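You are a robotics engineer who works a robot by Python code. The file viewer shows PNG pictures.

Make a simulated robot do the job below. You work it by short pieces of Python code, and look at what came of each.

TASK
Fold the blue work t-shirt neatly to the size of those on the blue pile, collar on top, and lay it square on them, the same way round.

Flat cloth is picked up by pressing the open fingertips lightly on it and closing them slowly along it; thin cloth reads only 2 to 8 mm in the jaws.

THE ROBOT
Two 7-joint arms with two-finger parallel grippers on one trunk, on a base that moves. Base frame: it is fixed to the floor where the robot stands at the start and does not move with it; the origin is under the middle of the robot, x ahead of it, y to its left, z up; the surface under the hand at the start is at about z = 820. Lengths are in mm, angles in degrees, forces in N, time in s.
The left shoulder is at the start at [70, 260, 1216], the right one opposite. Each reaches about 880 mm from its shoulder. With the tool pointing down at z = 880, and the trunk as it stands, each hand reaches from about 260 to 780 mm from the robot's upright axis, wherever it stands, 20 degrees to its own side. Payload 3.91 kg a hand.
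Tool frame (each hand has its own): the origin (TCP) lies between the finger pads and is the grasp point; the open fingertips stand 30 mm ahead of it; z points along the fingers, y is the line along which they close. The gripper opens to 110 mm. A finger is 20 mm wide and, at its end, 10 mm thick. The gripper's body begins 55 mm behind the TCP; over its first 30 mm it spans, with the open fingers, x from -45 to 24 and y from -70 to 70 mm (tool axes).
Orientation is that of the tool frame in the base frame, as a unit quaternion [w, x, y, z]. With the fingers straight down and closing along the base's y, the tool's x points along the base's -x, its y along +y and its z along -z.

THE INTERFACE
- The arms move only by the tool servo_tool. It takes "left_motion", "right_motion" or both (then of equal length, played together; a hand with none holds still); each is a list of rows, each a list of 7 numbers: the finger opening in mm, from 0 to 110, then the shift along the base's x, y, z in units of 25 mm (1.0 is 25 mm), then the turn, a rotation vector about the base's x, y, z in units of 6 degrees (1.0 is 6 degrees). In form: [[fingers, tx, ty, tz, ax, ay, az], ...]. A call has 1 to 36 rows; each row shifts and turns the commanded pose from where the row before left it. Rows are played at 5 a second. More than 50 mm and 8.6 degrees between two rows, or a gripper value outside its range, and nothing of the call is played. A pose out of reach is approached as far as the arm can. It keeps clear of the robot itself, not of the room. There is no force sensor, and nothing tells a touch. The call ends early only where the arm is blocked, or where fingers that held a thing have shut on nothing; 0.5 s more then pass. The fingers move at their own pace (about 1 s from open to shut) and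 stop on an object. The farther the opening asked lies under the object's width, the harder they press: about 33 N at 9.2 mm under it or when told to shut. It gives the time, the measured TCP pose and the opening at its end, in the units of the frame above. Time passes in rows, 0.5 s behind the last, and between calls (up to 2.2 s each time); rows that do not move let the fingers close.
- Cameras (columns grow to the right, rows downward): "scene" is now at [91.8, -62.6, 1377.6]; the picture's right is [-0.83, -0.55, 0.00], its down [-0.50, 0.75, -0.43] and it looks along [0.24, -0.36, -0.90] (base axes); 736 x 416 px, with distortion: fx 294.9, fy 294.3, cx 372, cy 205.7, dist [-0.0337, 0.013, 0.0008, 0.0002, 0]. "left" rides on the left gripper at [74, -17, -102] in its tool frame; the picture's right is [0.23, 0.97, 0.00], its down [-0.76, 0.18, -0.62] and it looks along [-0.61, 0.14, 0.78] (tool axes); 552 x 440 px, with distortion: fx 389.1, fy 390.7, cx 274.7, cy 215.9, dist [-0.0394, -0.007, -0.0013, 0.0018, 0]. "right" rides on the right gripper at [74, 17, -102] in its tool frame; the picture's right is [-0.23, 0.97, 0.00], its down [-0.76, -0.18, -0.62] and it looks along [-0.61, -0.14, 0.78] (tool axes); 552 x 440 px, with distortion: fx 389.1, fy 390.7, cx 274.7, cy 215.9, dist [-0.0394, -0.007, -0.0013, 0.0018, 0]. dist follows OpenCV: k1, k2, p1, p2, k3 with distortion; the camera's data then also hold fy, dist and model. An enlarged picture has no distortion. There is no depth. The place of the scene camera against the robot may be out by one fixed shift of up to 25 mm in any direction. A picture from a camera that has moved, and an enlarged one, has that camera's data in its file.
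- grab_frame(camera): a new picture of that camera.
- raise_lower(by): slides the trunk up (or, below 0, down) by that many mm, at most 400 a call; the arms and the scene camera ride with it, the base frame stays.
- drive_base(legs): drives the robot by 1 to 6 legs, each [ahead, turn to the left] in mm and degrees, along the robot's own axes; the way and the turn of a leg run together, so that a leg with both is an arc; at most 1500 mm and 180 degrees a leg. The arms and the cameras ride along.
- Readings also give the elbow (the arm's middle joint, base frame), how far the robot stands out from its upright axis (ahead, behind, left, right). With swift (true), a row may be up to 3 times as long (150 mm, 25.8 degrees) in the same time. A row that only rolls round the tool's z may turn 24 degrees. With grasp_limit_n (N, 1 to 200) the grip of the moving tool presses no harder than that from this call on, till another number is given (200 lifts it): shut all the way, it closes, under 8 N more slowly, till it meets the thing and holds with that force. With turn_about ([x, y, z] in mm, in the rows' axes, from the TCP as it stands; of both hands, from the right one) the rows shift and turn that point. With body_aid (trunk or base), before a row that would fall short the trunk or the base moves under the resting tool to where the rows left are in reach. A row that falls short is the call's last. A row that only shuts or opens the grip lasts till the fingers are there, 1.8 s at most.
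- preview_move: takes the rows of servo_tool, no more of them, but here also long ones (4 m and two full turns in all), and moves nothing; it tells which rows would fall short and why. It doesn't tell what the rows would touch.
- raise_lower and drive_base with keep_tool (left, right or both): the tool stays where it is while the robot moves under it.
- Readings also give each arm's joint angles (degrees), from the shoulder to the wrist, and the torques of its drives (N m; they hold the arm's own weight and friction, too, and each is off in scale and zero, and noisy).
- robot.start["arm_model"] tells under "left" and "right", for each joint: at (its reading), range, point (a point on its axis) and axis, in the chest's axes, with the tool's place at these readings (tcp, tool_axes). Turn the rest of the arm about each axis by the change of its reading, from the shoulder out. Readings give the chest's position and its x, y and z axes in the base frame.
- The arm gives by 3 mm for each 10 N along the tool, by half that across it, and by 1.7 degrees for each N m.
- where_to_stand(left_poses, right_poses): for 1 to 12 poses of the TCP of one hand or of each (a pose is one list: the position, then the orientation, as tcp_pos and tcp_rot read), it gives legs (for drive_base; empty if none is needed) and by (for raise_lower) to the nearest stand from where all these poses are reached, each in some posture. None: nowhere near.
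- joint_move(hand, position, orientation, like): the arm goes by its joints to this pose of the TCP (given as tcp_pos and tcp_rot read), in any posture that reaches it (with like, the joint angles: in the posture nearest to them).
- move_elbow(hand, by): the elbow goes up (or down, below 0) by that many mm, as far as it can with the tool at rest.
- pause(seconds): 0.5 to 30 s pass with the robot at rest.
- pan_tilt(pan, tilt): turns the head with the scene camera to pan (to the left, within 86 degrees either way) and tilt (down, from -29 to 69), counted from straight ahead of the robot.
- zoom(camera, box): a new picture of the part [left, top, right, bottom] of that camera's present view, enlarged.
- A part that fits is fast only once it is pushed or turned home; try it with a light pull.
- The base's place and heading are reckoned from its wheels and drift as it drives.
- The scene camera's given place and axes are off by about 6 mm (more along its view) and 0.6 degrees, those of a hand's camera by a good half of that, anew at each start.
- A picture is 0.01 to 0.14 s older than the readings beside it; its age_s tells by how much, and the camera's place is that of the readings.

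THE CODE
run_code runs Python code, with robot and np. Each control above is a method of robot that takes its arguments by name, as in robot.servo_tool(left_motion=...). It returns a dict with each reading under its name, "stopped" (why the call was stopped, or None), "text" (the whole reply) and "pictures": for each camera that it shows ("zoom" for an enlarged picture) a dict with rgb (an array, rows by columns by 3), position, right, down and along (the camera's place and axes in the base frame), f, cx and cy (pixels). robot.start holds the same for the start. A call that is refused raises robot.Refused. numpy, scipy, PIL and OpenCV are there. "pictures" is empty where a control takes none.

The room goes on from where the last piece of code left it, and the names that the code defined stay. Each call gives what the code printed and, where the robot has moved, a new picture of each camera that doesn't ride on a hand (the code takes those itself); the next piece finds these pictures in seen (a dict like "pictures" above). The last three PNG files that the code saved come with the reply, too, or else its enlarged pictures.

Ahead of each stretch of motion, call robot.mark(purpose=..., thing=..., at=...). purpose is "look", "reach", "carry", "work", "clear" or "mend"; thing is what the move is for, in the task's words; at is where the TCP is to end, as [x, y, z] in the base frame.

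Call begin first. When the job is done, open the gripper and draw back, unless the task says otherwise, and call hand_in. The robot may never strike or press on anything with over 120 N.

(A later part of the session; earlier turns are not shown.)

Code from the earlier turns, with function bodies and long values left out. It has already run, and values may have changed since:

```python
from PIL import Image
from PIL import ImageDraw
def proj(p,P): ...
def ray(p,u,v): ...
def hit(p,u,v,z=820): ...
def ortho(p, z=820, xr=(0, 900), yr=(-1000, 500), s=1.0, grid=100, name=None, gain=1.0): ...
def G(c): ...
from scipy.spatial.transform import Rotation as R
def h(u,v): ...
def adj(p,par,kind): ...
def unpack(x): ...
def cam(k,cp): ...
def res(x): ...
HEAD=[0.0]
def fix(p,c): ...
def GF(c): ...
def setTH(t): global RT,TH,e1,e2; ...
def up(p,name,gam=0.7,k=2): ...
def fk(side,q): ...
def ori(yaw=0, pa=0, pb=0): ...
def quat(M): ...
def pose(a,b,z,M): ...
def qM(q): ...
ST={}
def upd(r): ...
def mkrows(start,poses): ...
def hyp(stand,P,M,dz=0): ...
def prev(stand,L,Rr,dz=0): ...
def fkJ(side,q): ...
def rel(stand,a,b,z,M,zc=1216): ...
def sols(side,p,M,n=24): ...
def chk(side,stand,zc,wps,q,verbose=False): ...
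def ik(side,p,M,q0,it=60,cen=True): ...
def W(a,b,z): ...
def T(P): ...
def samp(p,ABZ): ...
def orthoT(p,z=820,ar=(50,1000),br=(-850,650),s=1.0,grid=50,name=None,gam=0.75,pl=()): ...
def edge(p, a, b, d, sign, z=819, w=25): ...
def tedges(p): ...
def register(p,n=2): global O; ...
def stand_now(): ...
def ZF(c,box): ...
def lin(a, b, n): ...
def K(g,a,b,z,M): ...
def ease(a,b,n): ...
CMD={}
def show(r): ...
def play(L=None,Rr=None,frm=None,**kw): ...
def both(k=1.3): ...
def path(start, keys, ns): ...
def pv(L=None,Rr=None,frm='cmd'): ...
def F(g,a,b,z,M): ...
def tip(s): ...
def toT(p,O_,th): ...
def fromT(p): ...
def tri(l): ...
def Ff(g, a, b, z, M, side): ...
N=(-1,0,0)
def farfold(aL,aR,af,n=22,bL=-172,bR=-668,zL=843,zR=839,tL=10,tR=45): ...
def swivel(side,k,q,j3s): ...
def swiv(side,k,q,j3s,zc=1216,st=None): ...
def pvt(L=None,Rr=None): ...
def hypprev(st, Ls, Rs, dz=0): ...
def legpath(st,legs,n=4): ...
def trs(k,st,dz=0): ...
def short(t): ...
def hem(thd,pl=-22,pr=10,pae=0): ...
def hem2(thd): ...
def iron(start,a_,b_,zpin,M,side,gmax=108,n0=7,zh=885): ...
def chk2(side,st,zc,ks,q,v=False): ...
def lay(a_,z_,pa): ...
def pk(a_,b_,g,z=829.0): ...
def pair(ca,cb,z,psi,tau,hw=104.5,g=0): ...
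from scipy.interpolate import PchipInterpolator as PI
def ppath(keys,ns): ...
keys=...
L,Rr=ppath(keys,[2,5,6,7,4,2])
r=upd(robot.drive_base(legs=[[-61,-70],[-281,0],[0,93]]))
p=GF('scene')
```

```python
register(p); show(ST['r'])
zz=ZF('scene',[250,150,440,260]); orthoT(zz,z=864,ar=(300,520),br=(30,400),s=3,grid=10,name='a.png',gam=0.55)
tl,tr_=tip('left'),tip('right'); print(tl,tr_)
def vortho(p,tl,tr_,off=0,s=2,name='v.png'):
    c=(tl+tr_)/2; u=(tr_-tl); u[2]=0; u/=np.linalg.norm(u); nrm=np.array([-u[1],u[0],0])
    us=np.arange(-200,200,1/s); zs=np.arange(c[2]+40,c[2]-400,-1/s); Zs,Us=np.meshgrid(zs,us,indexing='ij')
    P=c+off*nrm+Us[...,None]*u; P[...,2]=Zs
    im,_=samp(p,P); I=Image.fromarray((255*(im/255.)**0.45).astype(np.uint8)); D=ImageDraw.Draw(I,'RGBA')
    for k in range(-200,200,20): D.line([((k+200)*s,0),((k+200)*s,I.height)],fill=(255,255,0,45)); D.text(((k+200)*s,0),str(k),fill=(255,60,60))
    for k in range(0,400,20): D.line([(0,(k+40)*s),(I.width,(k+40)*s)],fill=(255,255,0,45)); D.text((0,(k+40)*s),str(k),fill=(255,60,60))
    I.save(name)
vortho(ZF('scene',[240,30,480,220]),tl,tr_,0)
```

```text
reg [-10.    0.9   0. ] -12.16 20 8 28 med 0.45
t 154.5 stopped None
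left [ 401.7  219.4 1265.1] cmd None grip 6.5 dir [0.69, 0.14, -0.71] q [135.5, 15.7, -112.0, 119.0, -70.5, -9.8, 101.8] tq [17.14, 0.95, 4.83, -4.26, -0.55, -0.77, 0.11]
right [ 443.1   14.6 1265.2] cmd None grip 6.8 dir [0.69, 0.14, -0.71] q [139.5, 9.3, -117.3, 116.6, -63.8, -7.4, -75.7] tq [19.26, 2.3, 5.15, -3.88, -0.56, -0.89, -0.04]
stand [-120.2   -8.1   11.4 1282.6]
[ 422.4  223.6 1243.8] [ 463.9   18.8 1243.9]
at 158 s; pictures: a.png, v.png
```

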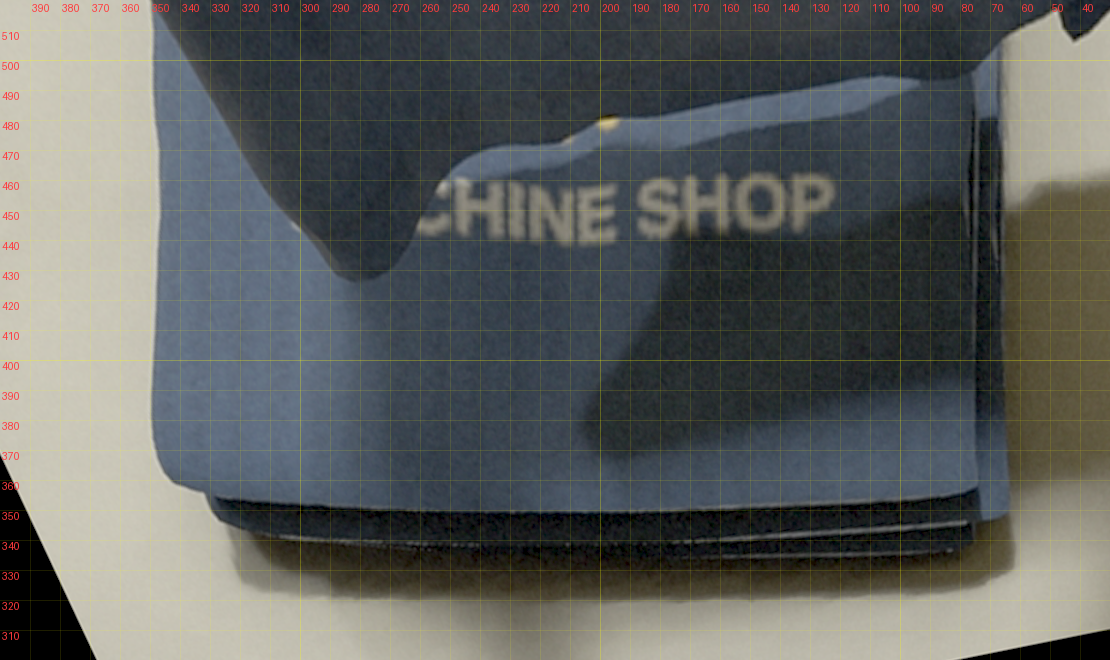

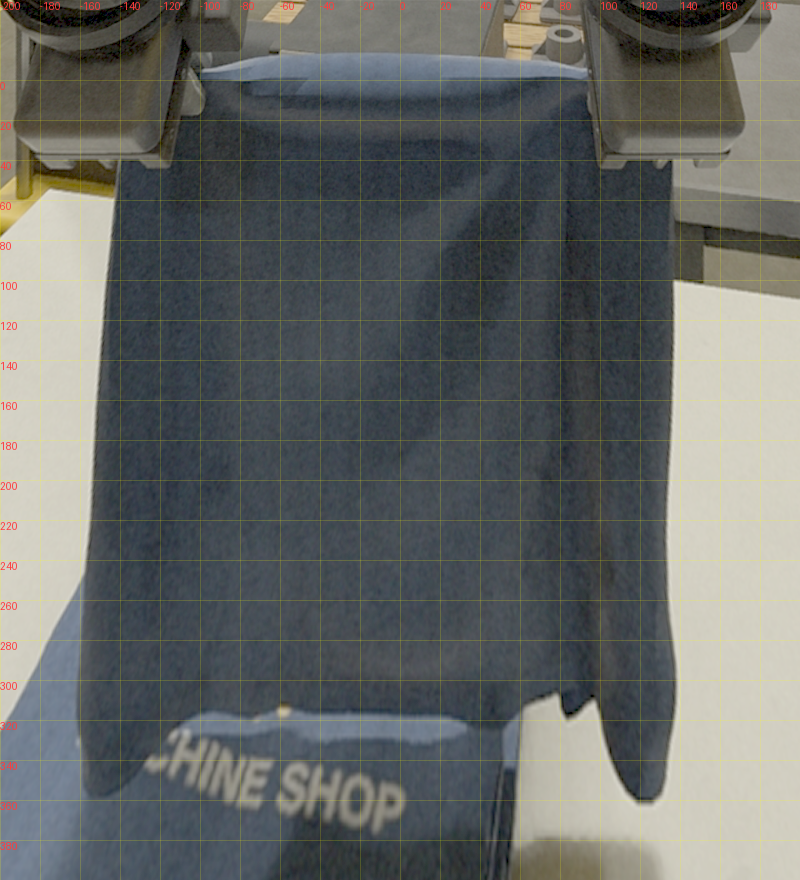

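```python
def pair(ca,cb,z,psi,tau,hw=104.5,g=0,taur=None):
    Rp=RT@R.from_euler('z',psi,degrees=True).as_matrix()@RT.T; d=np.array([np.cos(np.radians(psi)),np.sin(np.radians(psi))])*hw
    return F(g,ca+d[0],cb+d[1],z,Rp@ori(180,0,-tau)),F(g,ca-d[0],cb-d[1],z,Rp@ori(180,0,-(tau if taur is None else taur)))
k0=(443.2,121.2,1243.8,101.4,45)
keysA=[k0,(470,135,1246,100,47),(620,190,1246,93,60),(745,205,1238,90,70),(762,205,1200,90,72),(755,205,1168,90,70)]
LA,RA=ppath(keysA,[2,6,6,3,3])
for te in (50,42,35):
    keysB=[keysA[-1],(700,205,1156,90,67),(600,206,1072,90,62),(500,208,982,90,55),(420,209,915,90,te+3),(379,209,887,90,te)]
    LB,RB=ppath(keysB,[3,5,5,5,5])
    a={'left_motion':mkrows(ST['left'],LA[1::3]+LB),'right_motion':mkrows(ST['right'],RA[1::3]+RB)}
    print(te,short(robot.preview_move(**a)['text']))
    sn=stand_now(); print(chk2('right',tuple(sn[:3]),sn[3],RA[1::3]+RB[2::4],ST['r']['right_joint angles']),'|',chk2('left',tuple(sn[:3]),sn[3],LA[1::3]+LB[2::4],ST['r']['left_joint angles']))
```

```text
50 right: row 25, 26, 27, 28, 29, 30 (row 25: joint 2, 5 at its end; short by 9.0 mm and 0.0 degrees
0/18 0/17 0/16 0/20 0/17 0/17 0/17 0/22 0/12 0/8 0/2 8/0 14/0 | 0/19 0/22 0/29 0/42 0/37 0/35 0/35 0/44 0/50 0/43 0/33 0/27 0/25
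42 every row is in reach
0/18 0/17 0/16 0/20 0/17 0/17 0/17 0/22 0/12 0/8 0/4 0/2 0/0 | 0/19 0/22 0/29 0/42 0/37 0/35 0/35 0/44 0/50 0/42 0/34 0/29 0/26
35 every row is in reach
0/18 0/17 0/16 0/20 0/17 0/17 0/17 0/22 0/12 0/7 0/6 0/7 0/5 | 0/19 0/22 0/29 0/42 0/37 0/35 0/35 0/44 0/50 0/42 0/35 0/29 0/29
at 158 s; pictures: scene
```

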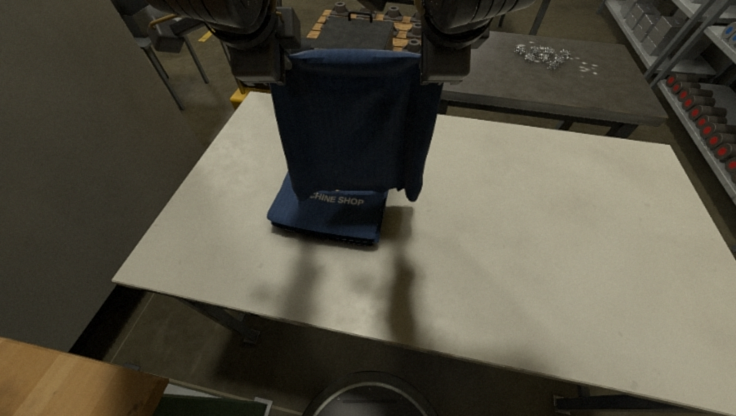

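```python
r=play(LA,RA); _=both()
zz=ZF('scene',[250,40,450,260]); up(zz,'z.png',0.5)
vortho(zz,tip('left'),tip('right'),0)
```

```text
t 162.5 stopped None
left [ 726.2  310.3 1177.2] cmd [ 726.8  309.5 1178.3] grip 6.5 dir [0.94, -0.0, -0.34] q [99.0, 10.2, -122.2, 47.5, -13.3, -13.5, 35.7] tq [28.56, 0.36, 4.97, -4.21, 1.63, -0.66, 0.01]
right [ 726.1  101.3 1177.8] cmd [ 726.8  100.5 1178.3] grip 6.7 dir [0.94, 0.0, -0.34] q [99.7, -9.0, -119.8, 39.6, -43.7, -33.0, -119.9] tq [30.18, 0.58, 3.84, -4.52, 0.81, -1.01, 0.04]
stand [-120.4   -7.3   11.4 1282.2]
["left joints allow a turn about the tool's z of: [230.0, -320.0]", "right joints allow a turn about the tool's z of: [340.0, -70.0]"]
at 163 s; pictures: scene, hands.png, z.png, v.png
```

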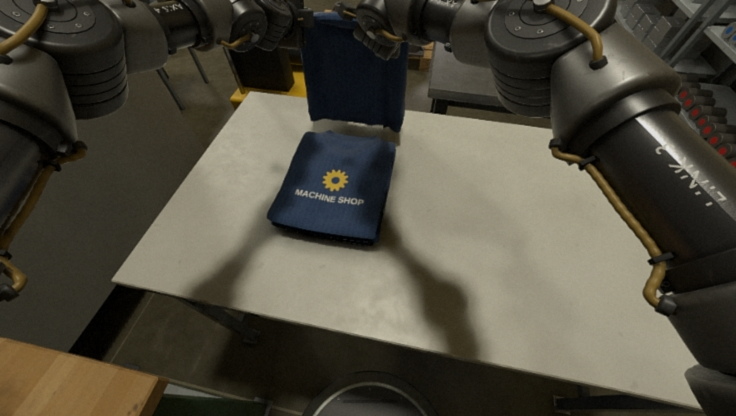

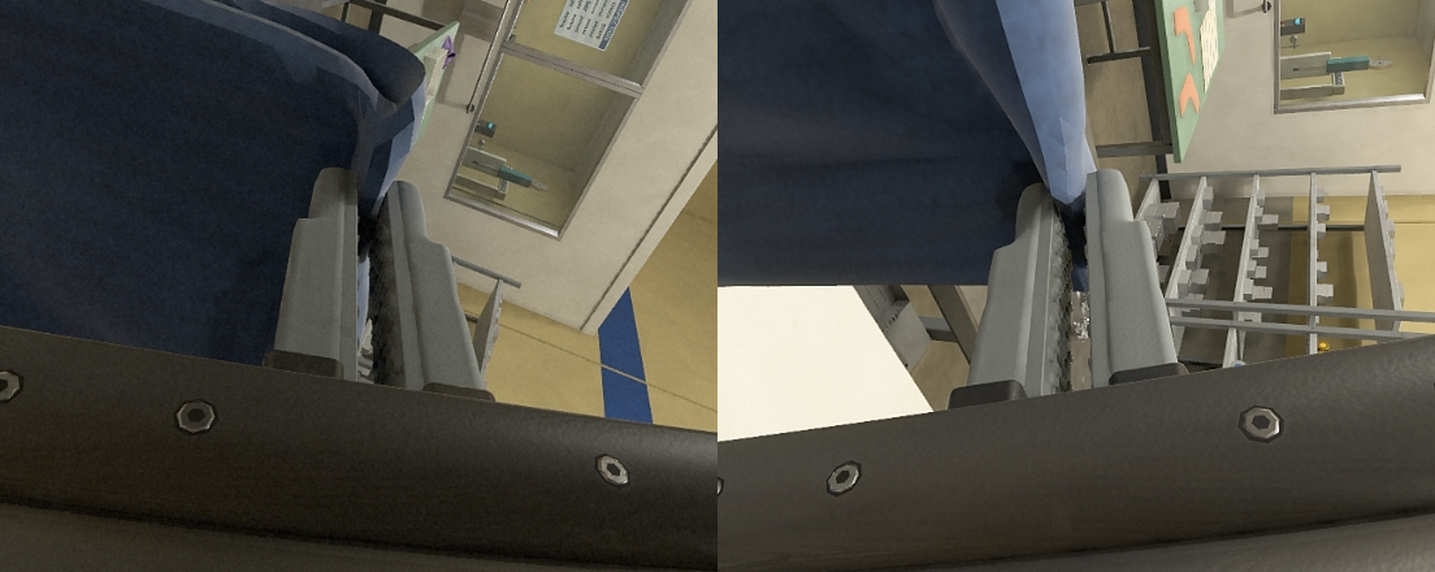

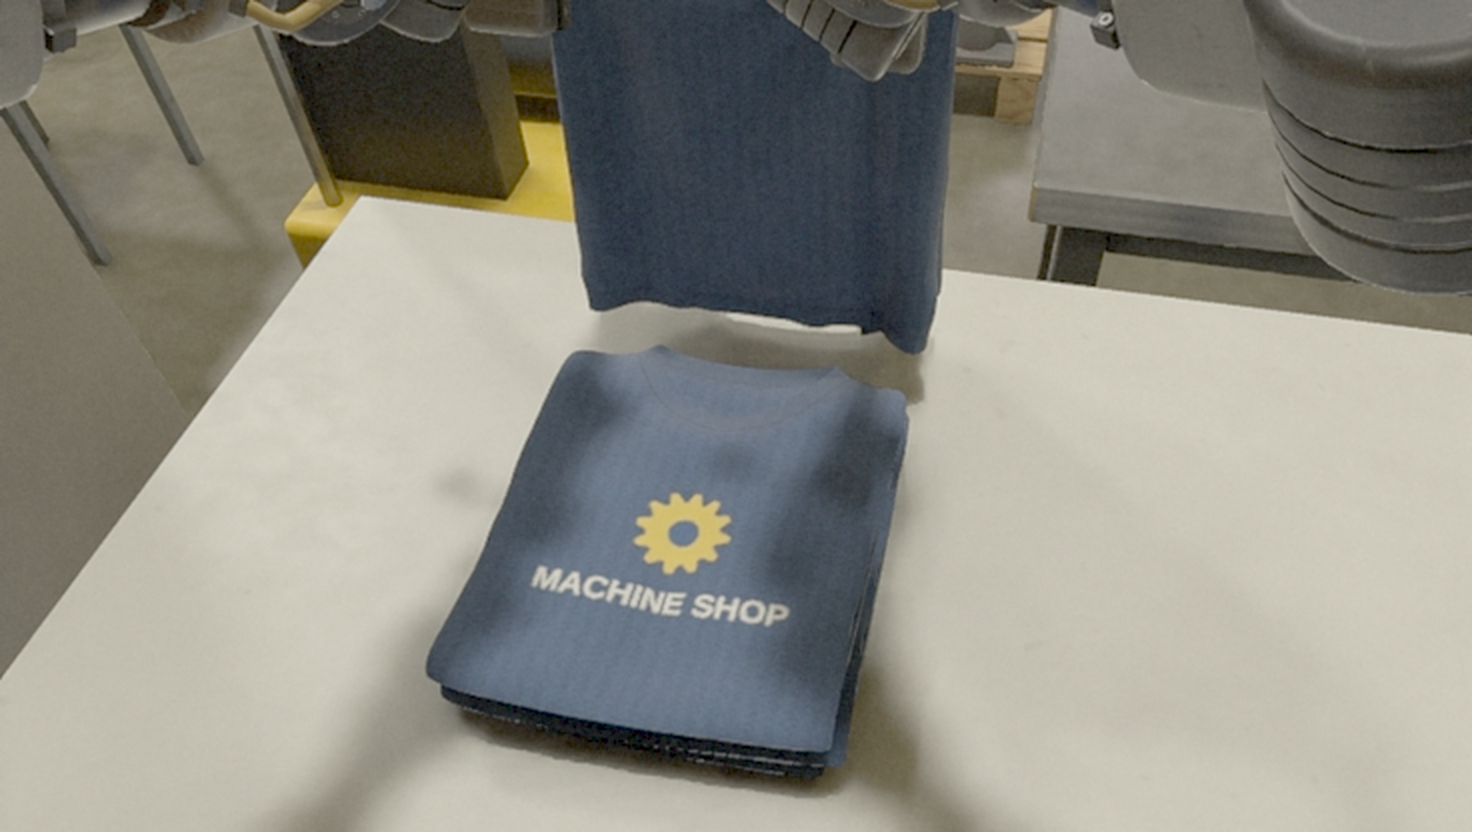

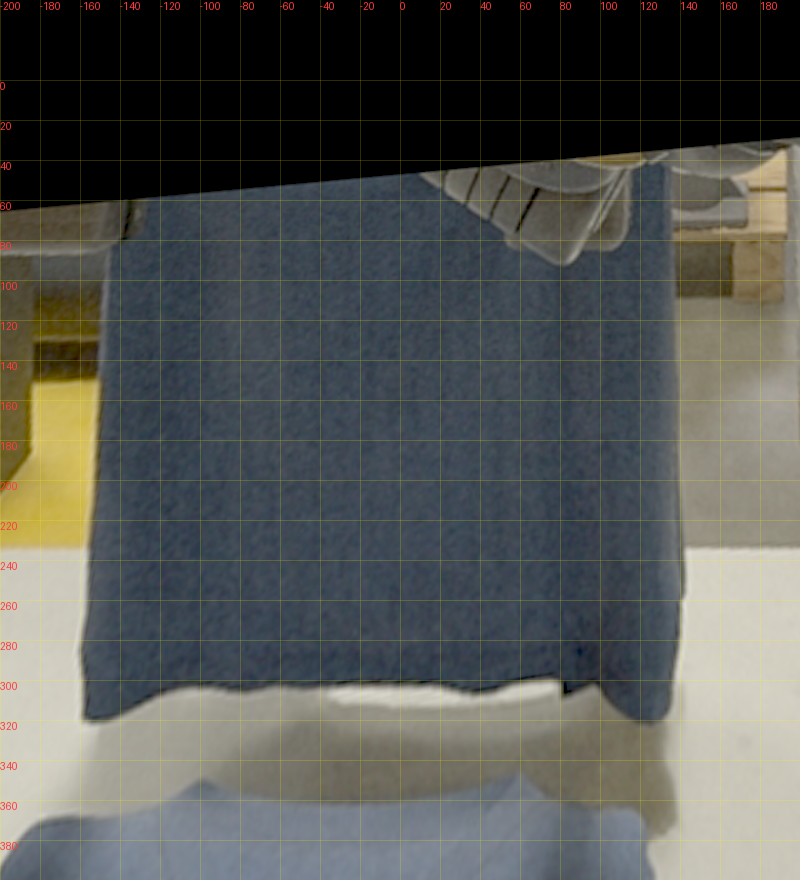

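```python
keysB=[keysA[-1],(742,204,1143,90,69),(690,204,1131,90,67),(600,205,1088,90,61),(500,207,1002,90,52),(432,208,920,90,41),(404,208,894,90,37)]
LB,RB=ppath(keysB,[3,3,5,6,6,4])
if pv(LB,RB):
    robot.mark(purpose="carry",thing="folded blue work t-shirt, onto the blue pile",at=[float(v) for v in LB[-1][1]])
    r=play(LB,RB,frm='cmd'); a,b=both()
    zz=ZF('scene',[240,100,440,260]); up(zz,'z.png',0.55); orthoT(zz,z=878,ar=(300,780),br=(0,430),s=2,grid=20,name='c.png',gam=0.55)
```

```text
every row is in reach
t 169.3 stopped None
left [385.9 312.7 918. ] cmd [385.9 312.5 918. ] grip 6.5 dir [0.61, -0.0, -0.79] q [90.4, 35.3, -124.5, 112.8, -34.6, -43.9, 51.1] tq [18.58, 0.58, 5.61, 1.47, 0.42, -0.29, 0.0]
right [386.  103.8 918.7] cmd [385.9 103.5 918. ] grip 6.7 dir [0.61, -0.0, -0.8] q [91.5, -15.6, -123.9, 93.0, -76.3, -32.1, -54.6] tq [20.34, -1.34, 5.87, -0.29, -0.79, -0.25, 0.0]
stand [-120.4   -7.3   11.4 1281.3]
["left joints allow a turn about the tool's z of: [230.0, -130.0]", "right joints allow a turn about the tool's z of: [230.0, -120.0]"]
at 169 s; pictures: scene, hands.png, z.png, c.png
```

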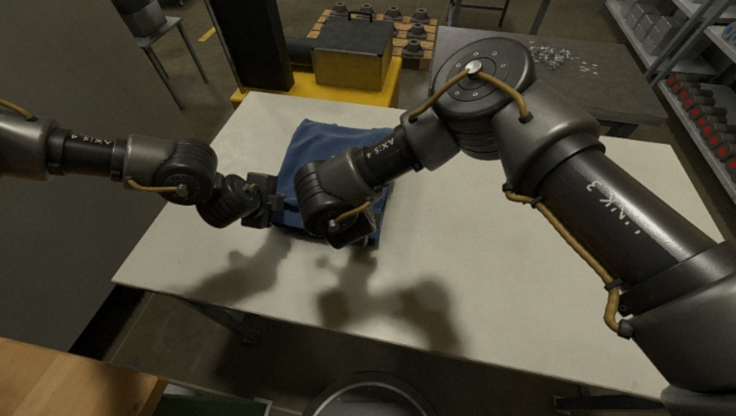

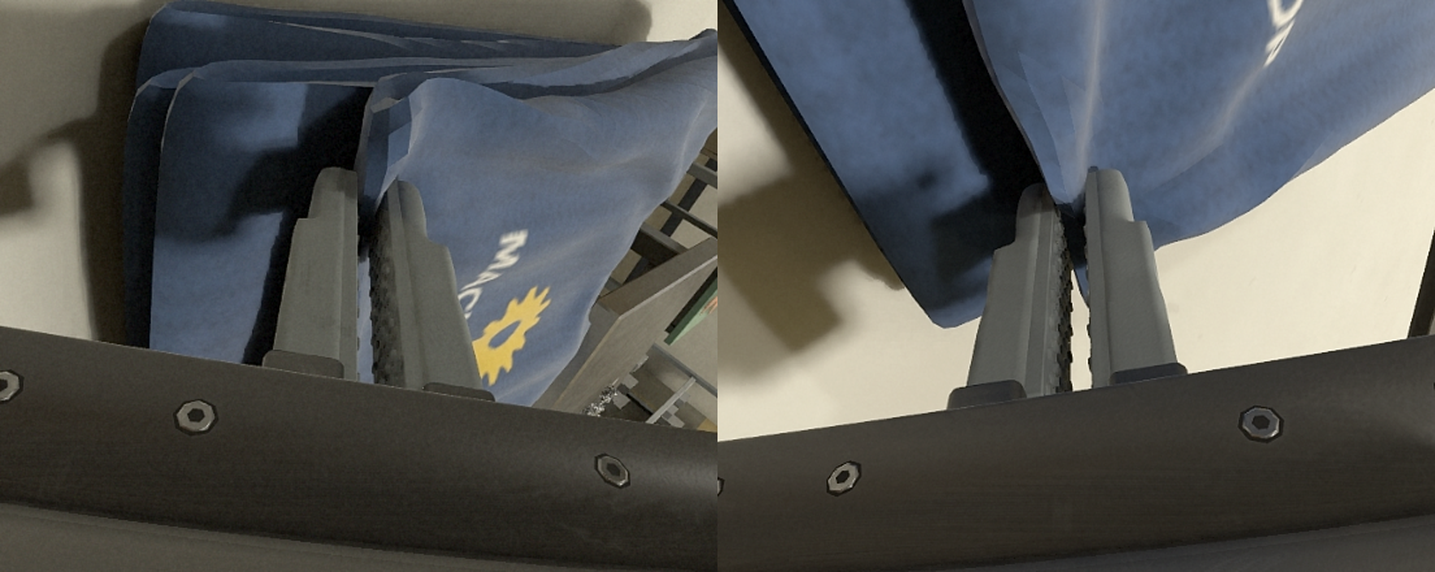

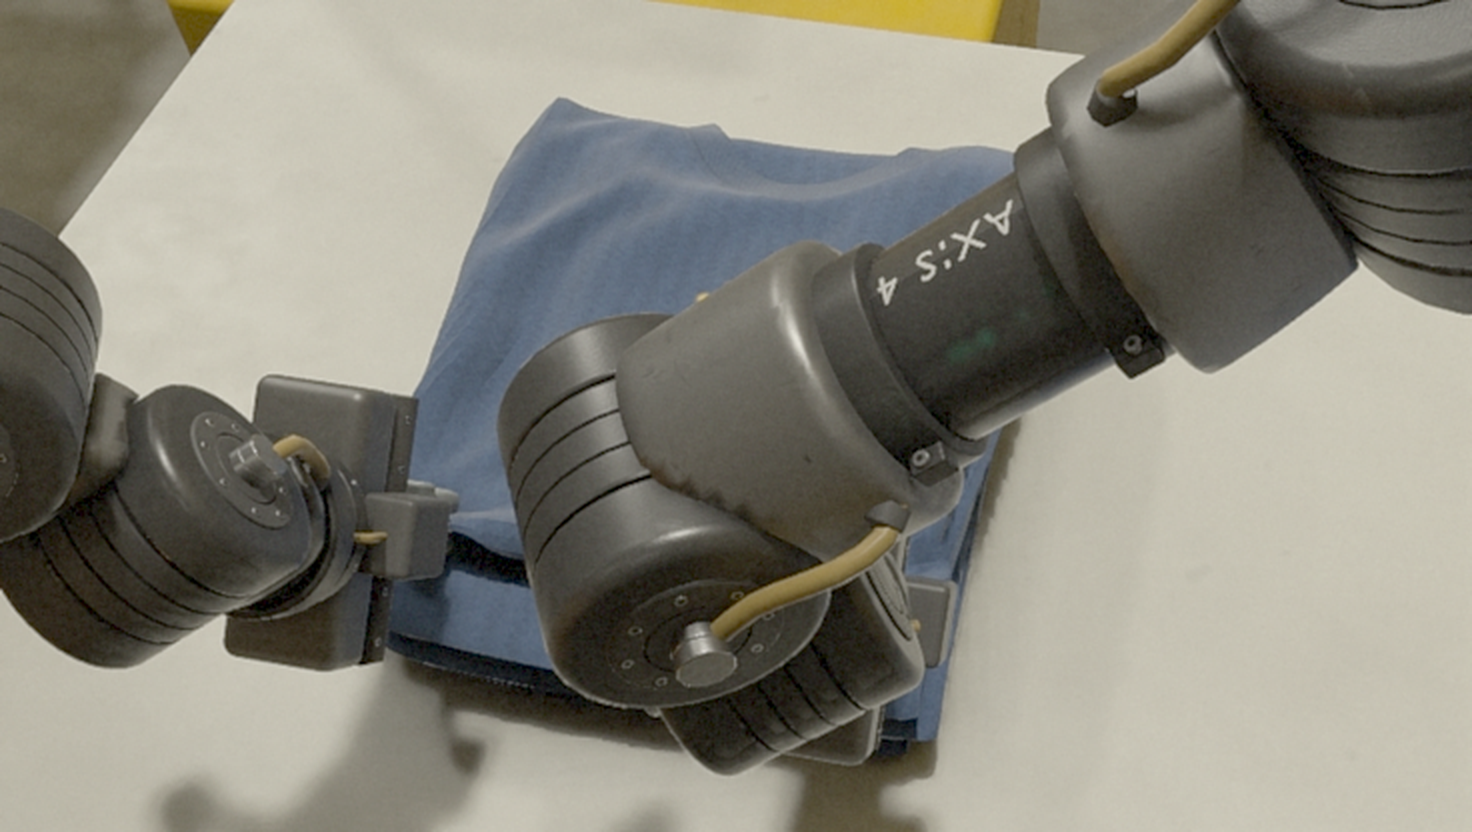

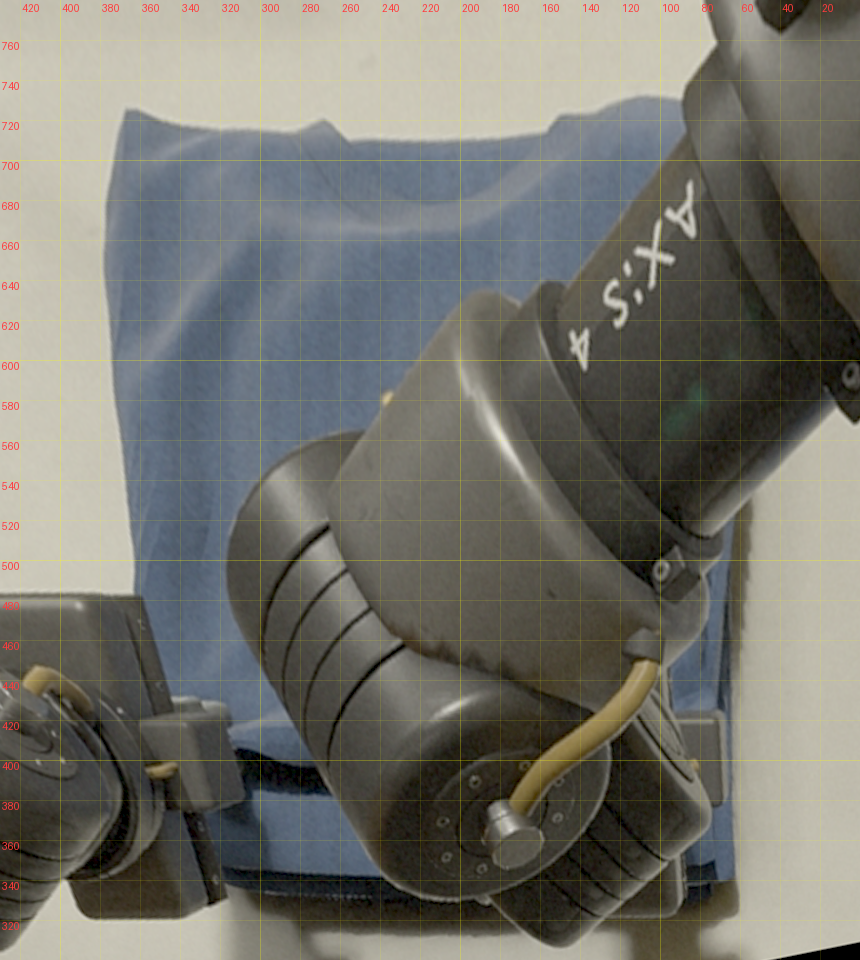

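```python
def strip(ims,name):
    Wd=sum(i.width for i in ims); I=Image.new('RGB',(Wd,max(i.height for i in ims))); x=0
    for i in ims: I.paste(i,(x,0)); x+=i.width
    I.save(name)
strip([orthoT(a,z=z_,ar=(310,470),br=(220,380),s=4,grid=10,gam=0.6) for z_ in (864,892)],'a.png')
strip([orthoT(b,z=z_,ar=(310,470),br=(40,200),s=4,grid=10,gam=0.6) for z_ in (864,892)],'b.png')
print(T(a['position']),T(b['position']))
```

```text
[311.7 385.  985.3] [ 340.5  177.4 1006.3]
at 169 s; pictures: a.png, b.png
```

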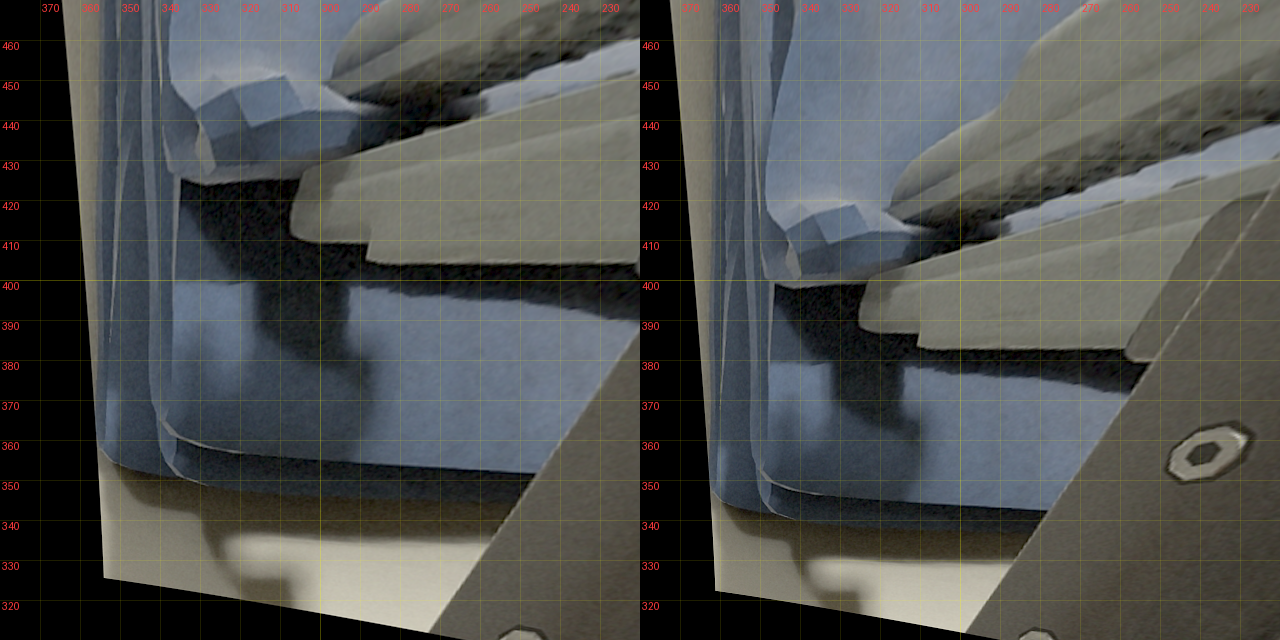

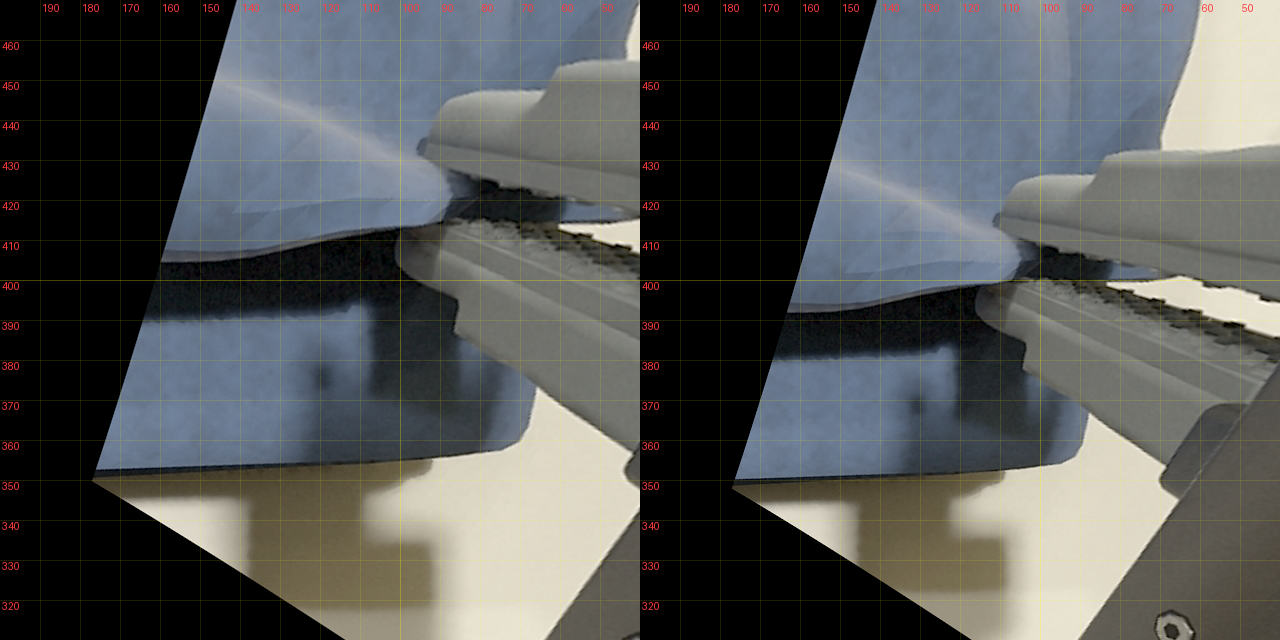

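```python
LC,RC=ppath([keysB[-1],(385,207,889,90,36),(369,206,885,90,35)],[3,3])
if pv(LC,RC):
    r=play(LC,RC,frm='cmd'); a,b=both()
    zz=ZF('scene',[240,100,440,260]); up(zz,'z.png',0.55); orthoT(zz,z=878,ar=(300,780),br=(0,430),s=2,grid=20,name='c.png',gam=0.55)
```

```text
every row is in reach
t 170.9 stopped None
left [352.7 310.4 913.4] cmd [351.8 310.5 909.6] grip 7.0 dir [0.59, 0.01, -0.81] q [87.6, 37.5, -121.7, 117.8, -39.4, -48.2, 53.2] tq [12.06, 0.88, 1.74, 3.21, -0.61, 1.15, -0.03]
right [353.2 101.7 913.2] cmd [351.8 101.5 909.6] grip 7.6 dir [0.59, -0.0, -0.81] q [90.3, -17.5, -123.4, 96.5, -79.7, -31.9, -48.2] tq [13.83, -2.97, 5.28, 2.4, 0.71, 1.3, 0.06]
stand [-120.9   -8.    11.4 1282.7]
["left joints allow a turn about the tool's z of: [230.0, -120.0]", "right joints allow a turn about the tool's z of: [220.0, -120.0]"]
at 171 s; pictures: scene, hands.png, z.png, c.png
```

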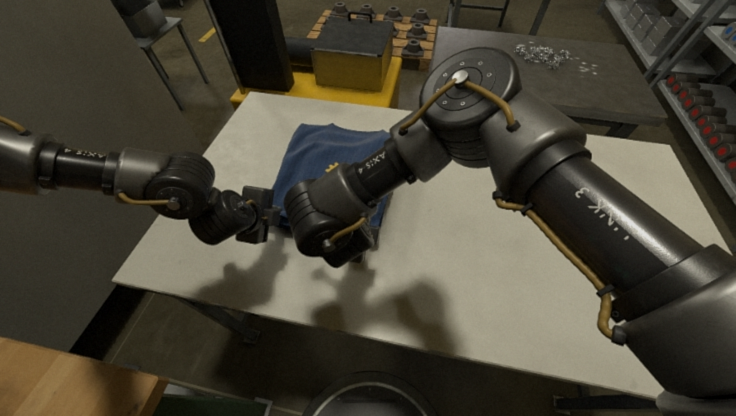

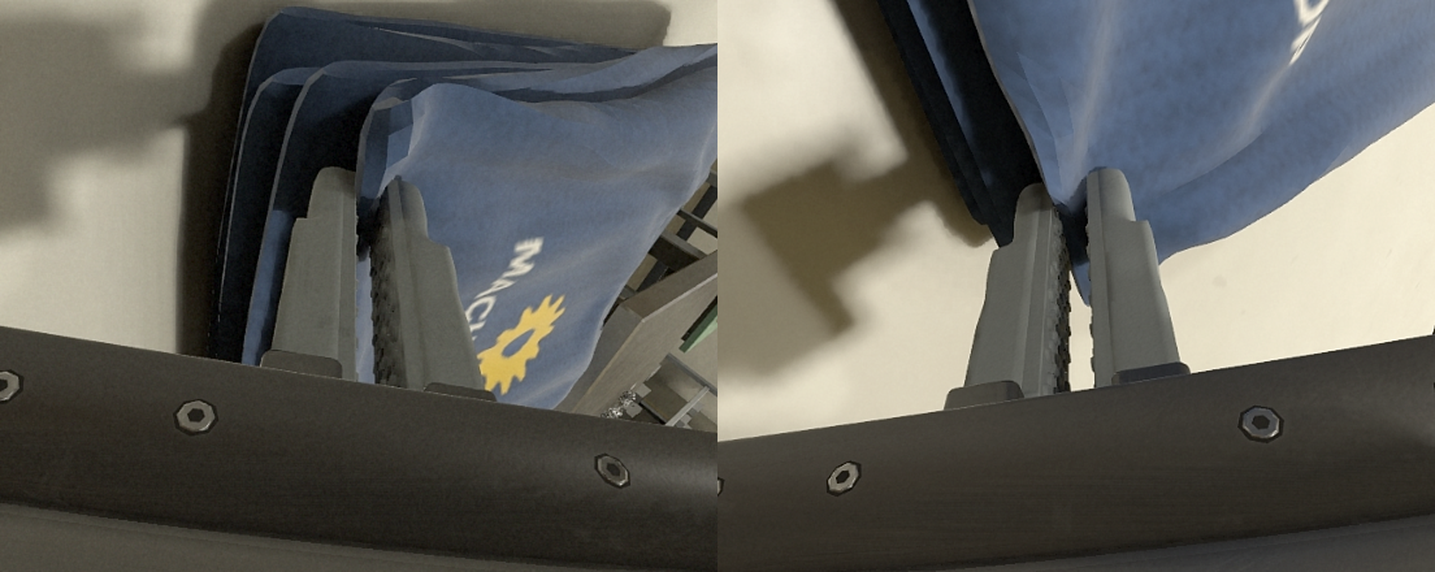

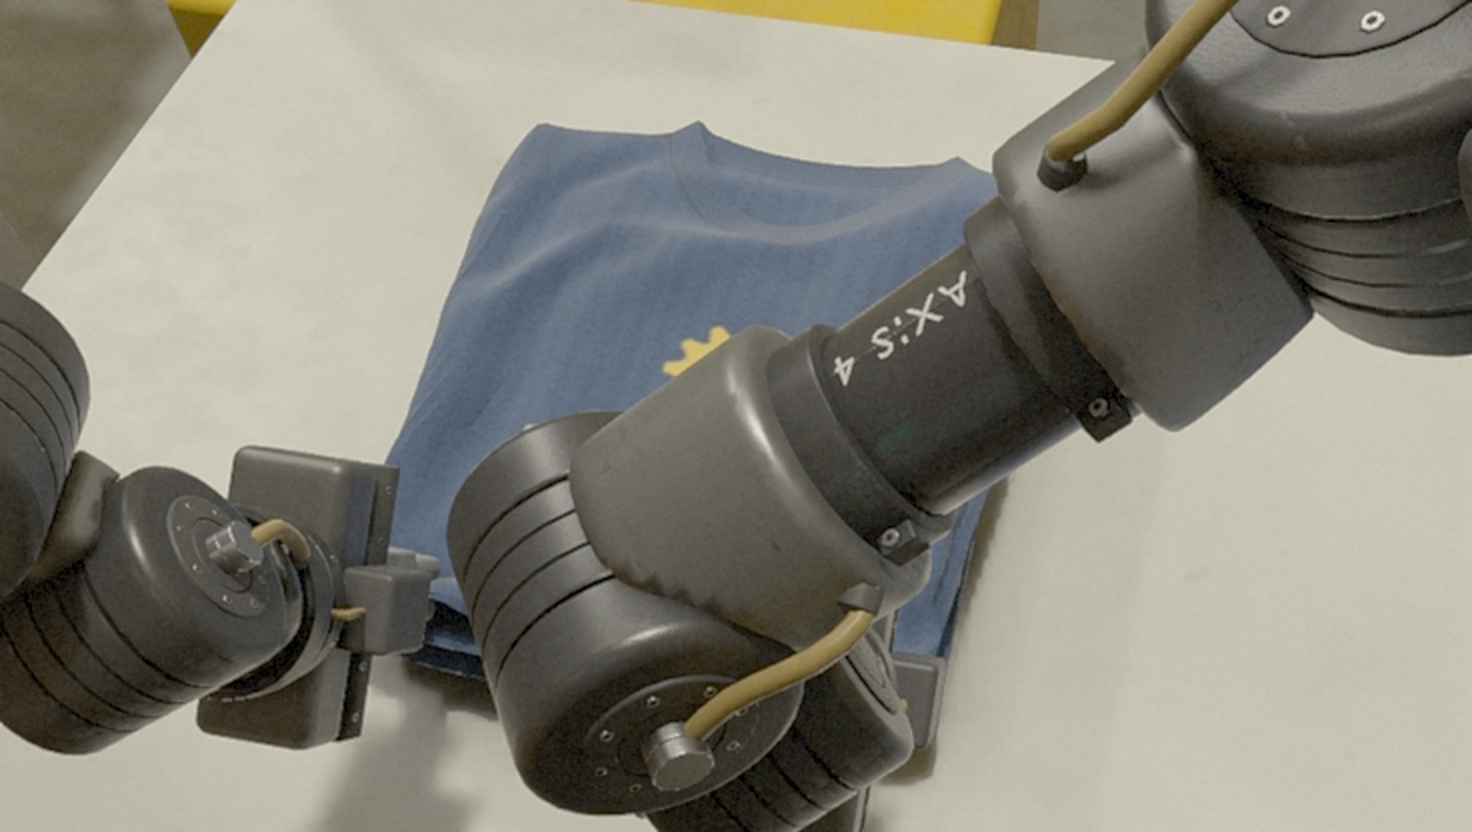

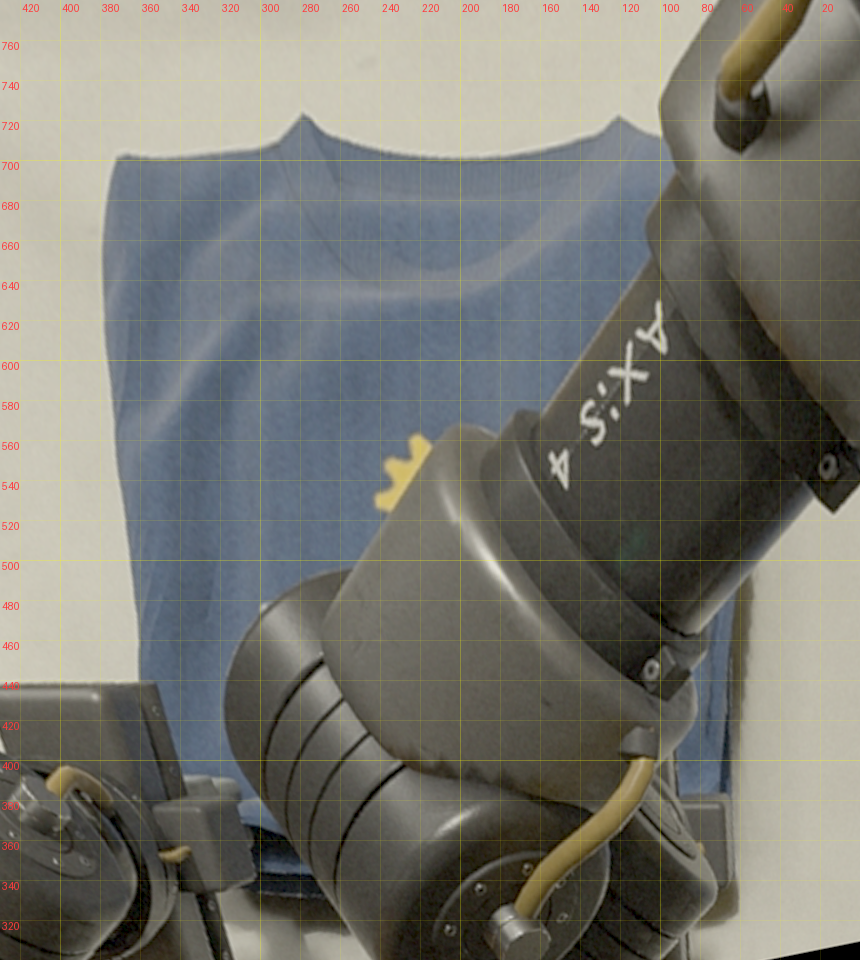

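```python
seqs=[]
for s,b_,bo,ao in (('left',310.5,400,215),('right',101.5,-90,290)):
    l=[Ff(0,367,b_,889.5,ori(270,35),N)]
    l[0]=(0,)+Ff(7,367,b_,889.5,ori(270,35),N)[1:]
    l+=[Ff(g,a_,b_,890,ori(270,35),N) for g,a_ in ((16,364),(28,358),(40,350),(52,340))]
    l+=path(l[-1],[Ff(60,315,b_,900,ori(270,28),N),Ff(70,295,b_+(bo-b_)*0.25,945,ori(270,18),N),Ff(80,ao+20,bo,990,ori(270,10),N)],[3,3,6])
    seqs.append(l)
if pv(*seqs):
    robot.mark(purpose="clear",thing="folded blue work t-shirt",at=[float(v) for v in seqs[0][-1][1]])
    r=play(*seqs,frm='cmd'); a,b=both()
    zz=ZF('scene',[240,100,440,260]); up(zz,'z.png',0.55); orthoT(zz,z=892,ar=(300,780),br=(0,430),s=2,grid=20,name='c.png',gam=0.55)
```

```text
every row is in reach
t 175.0 stopped None
left [ 268.   400.6 1026.3] cmd [ 269.2  400.  1026.5] grip 80.0 dir [0.18, -0.0, -0.98] q [112.3, 49.7, -121.7, 125.5, -65.3, -5.6, 60.8] tq [15.92, -4.21, 6.13, -0.71, 0.09, -0.22, 0.05]
right [ 343.3  -89.  1026.7] cmd [ 344.2  -90.  1026.5] grip 80.4 dir [0.18, -0.0, -0.98] q [110.4, 21.0, -117.5, 129.0, -67.2, -6.3, -64.6] tq [20.57, -0.88, 5.87, -0.55, -0.48, -0.17, 0.06]
stand [-120.3   -6.8   11.4 1281.6]
["left joints allow a turn about the tool's z of: [230.0, -110.0]", "right joints allow a turn about the tool's z of: [230.0, -100.0]"]
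at 175 s; pictures: scene, hands.png, z.png, c.png
```

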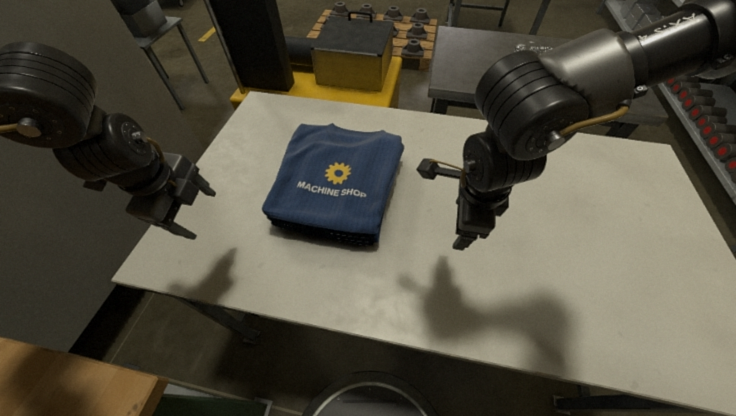

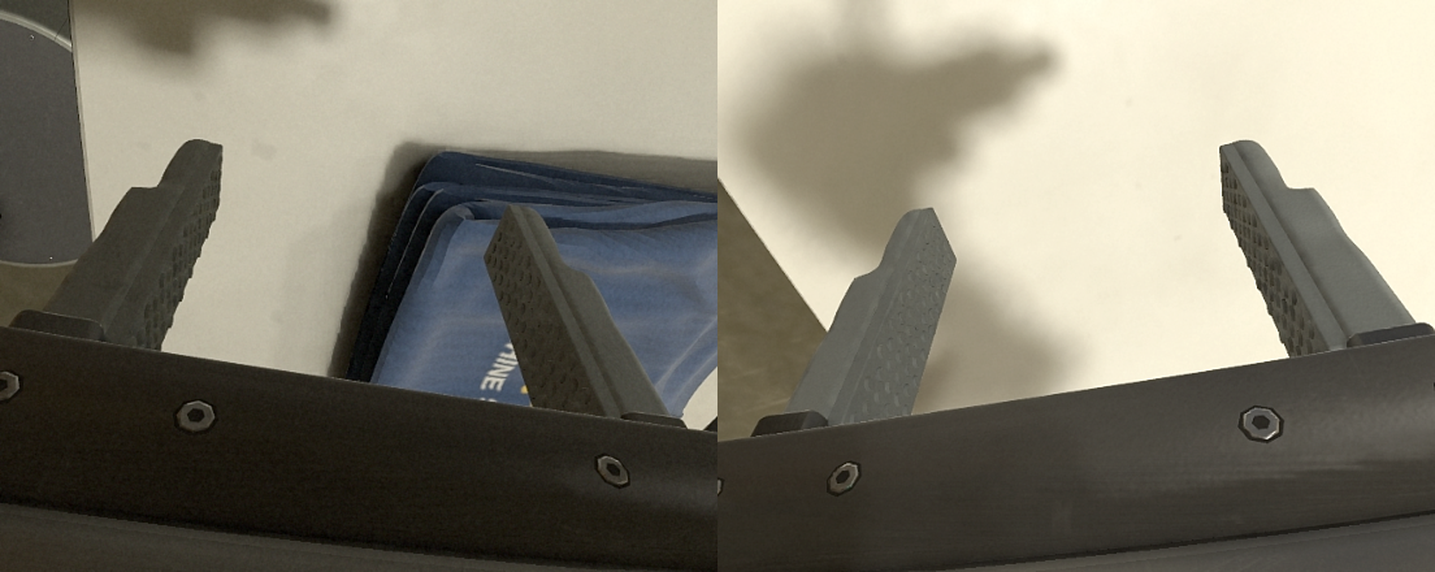

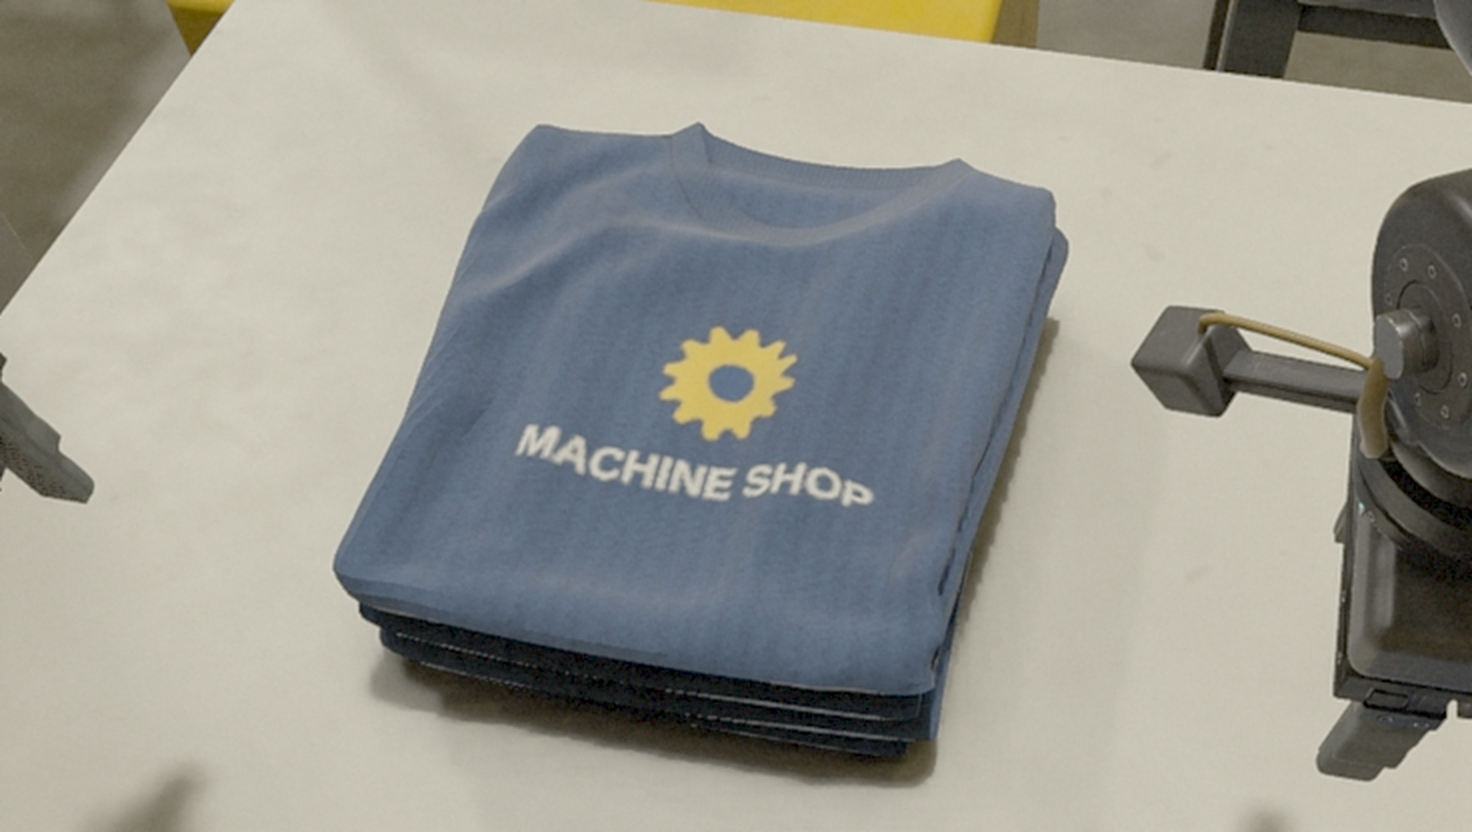

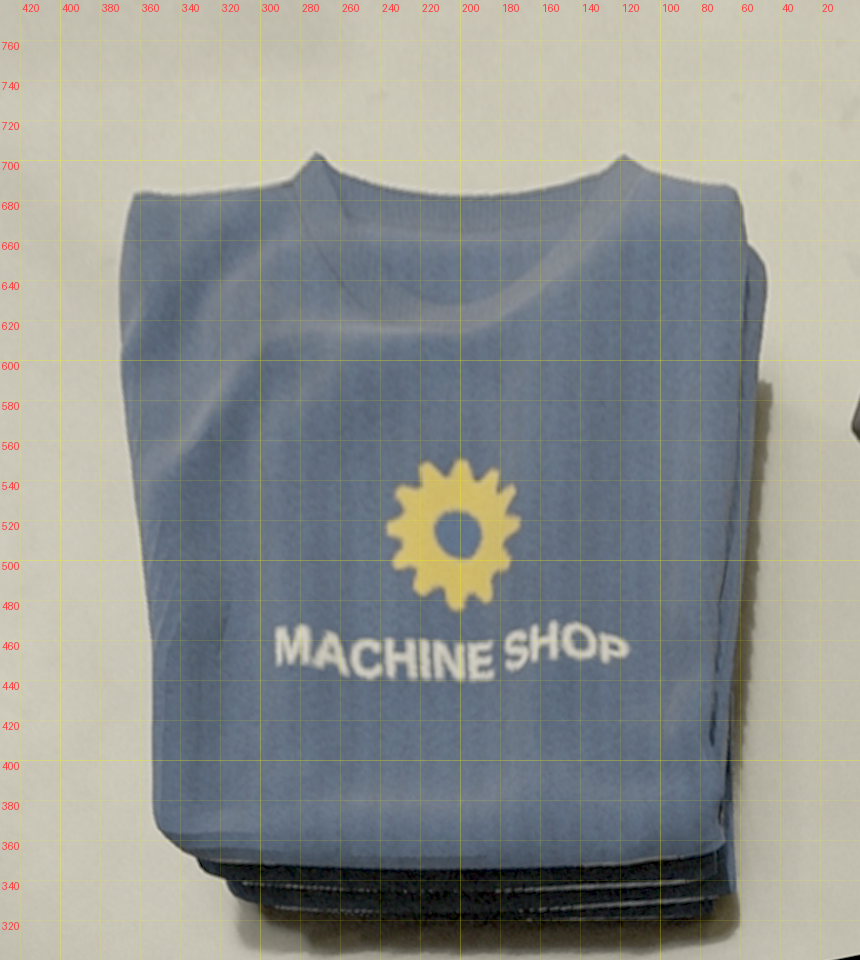

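```python
z1=ZF('scene',[275,112,355,180]); up(z1,'a.png',0.55)
z2=ZF('scene',[350,120,425,200]); up(z2,'b.png',0.55)
zl=ZF('left',[280,95,552,340]); up(zl,'c.png',0.6); print(T(zl['position']),T(z1['position']))
```

```text
[ 232.6  472.8 1120.1] [  29.5   15.8 1469.2]
at 175 s; pictures: a.png, b.png, c.png
```

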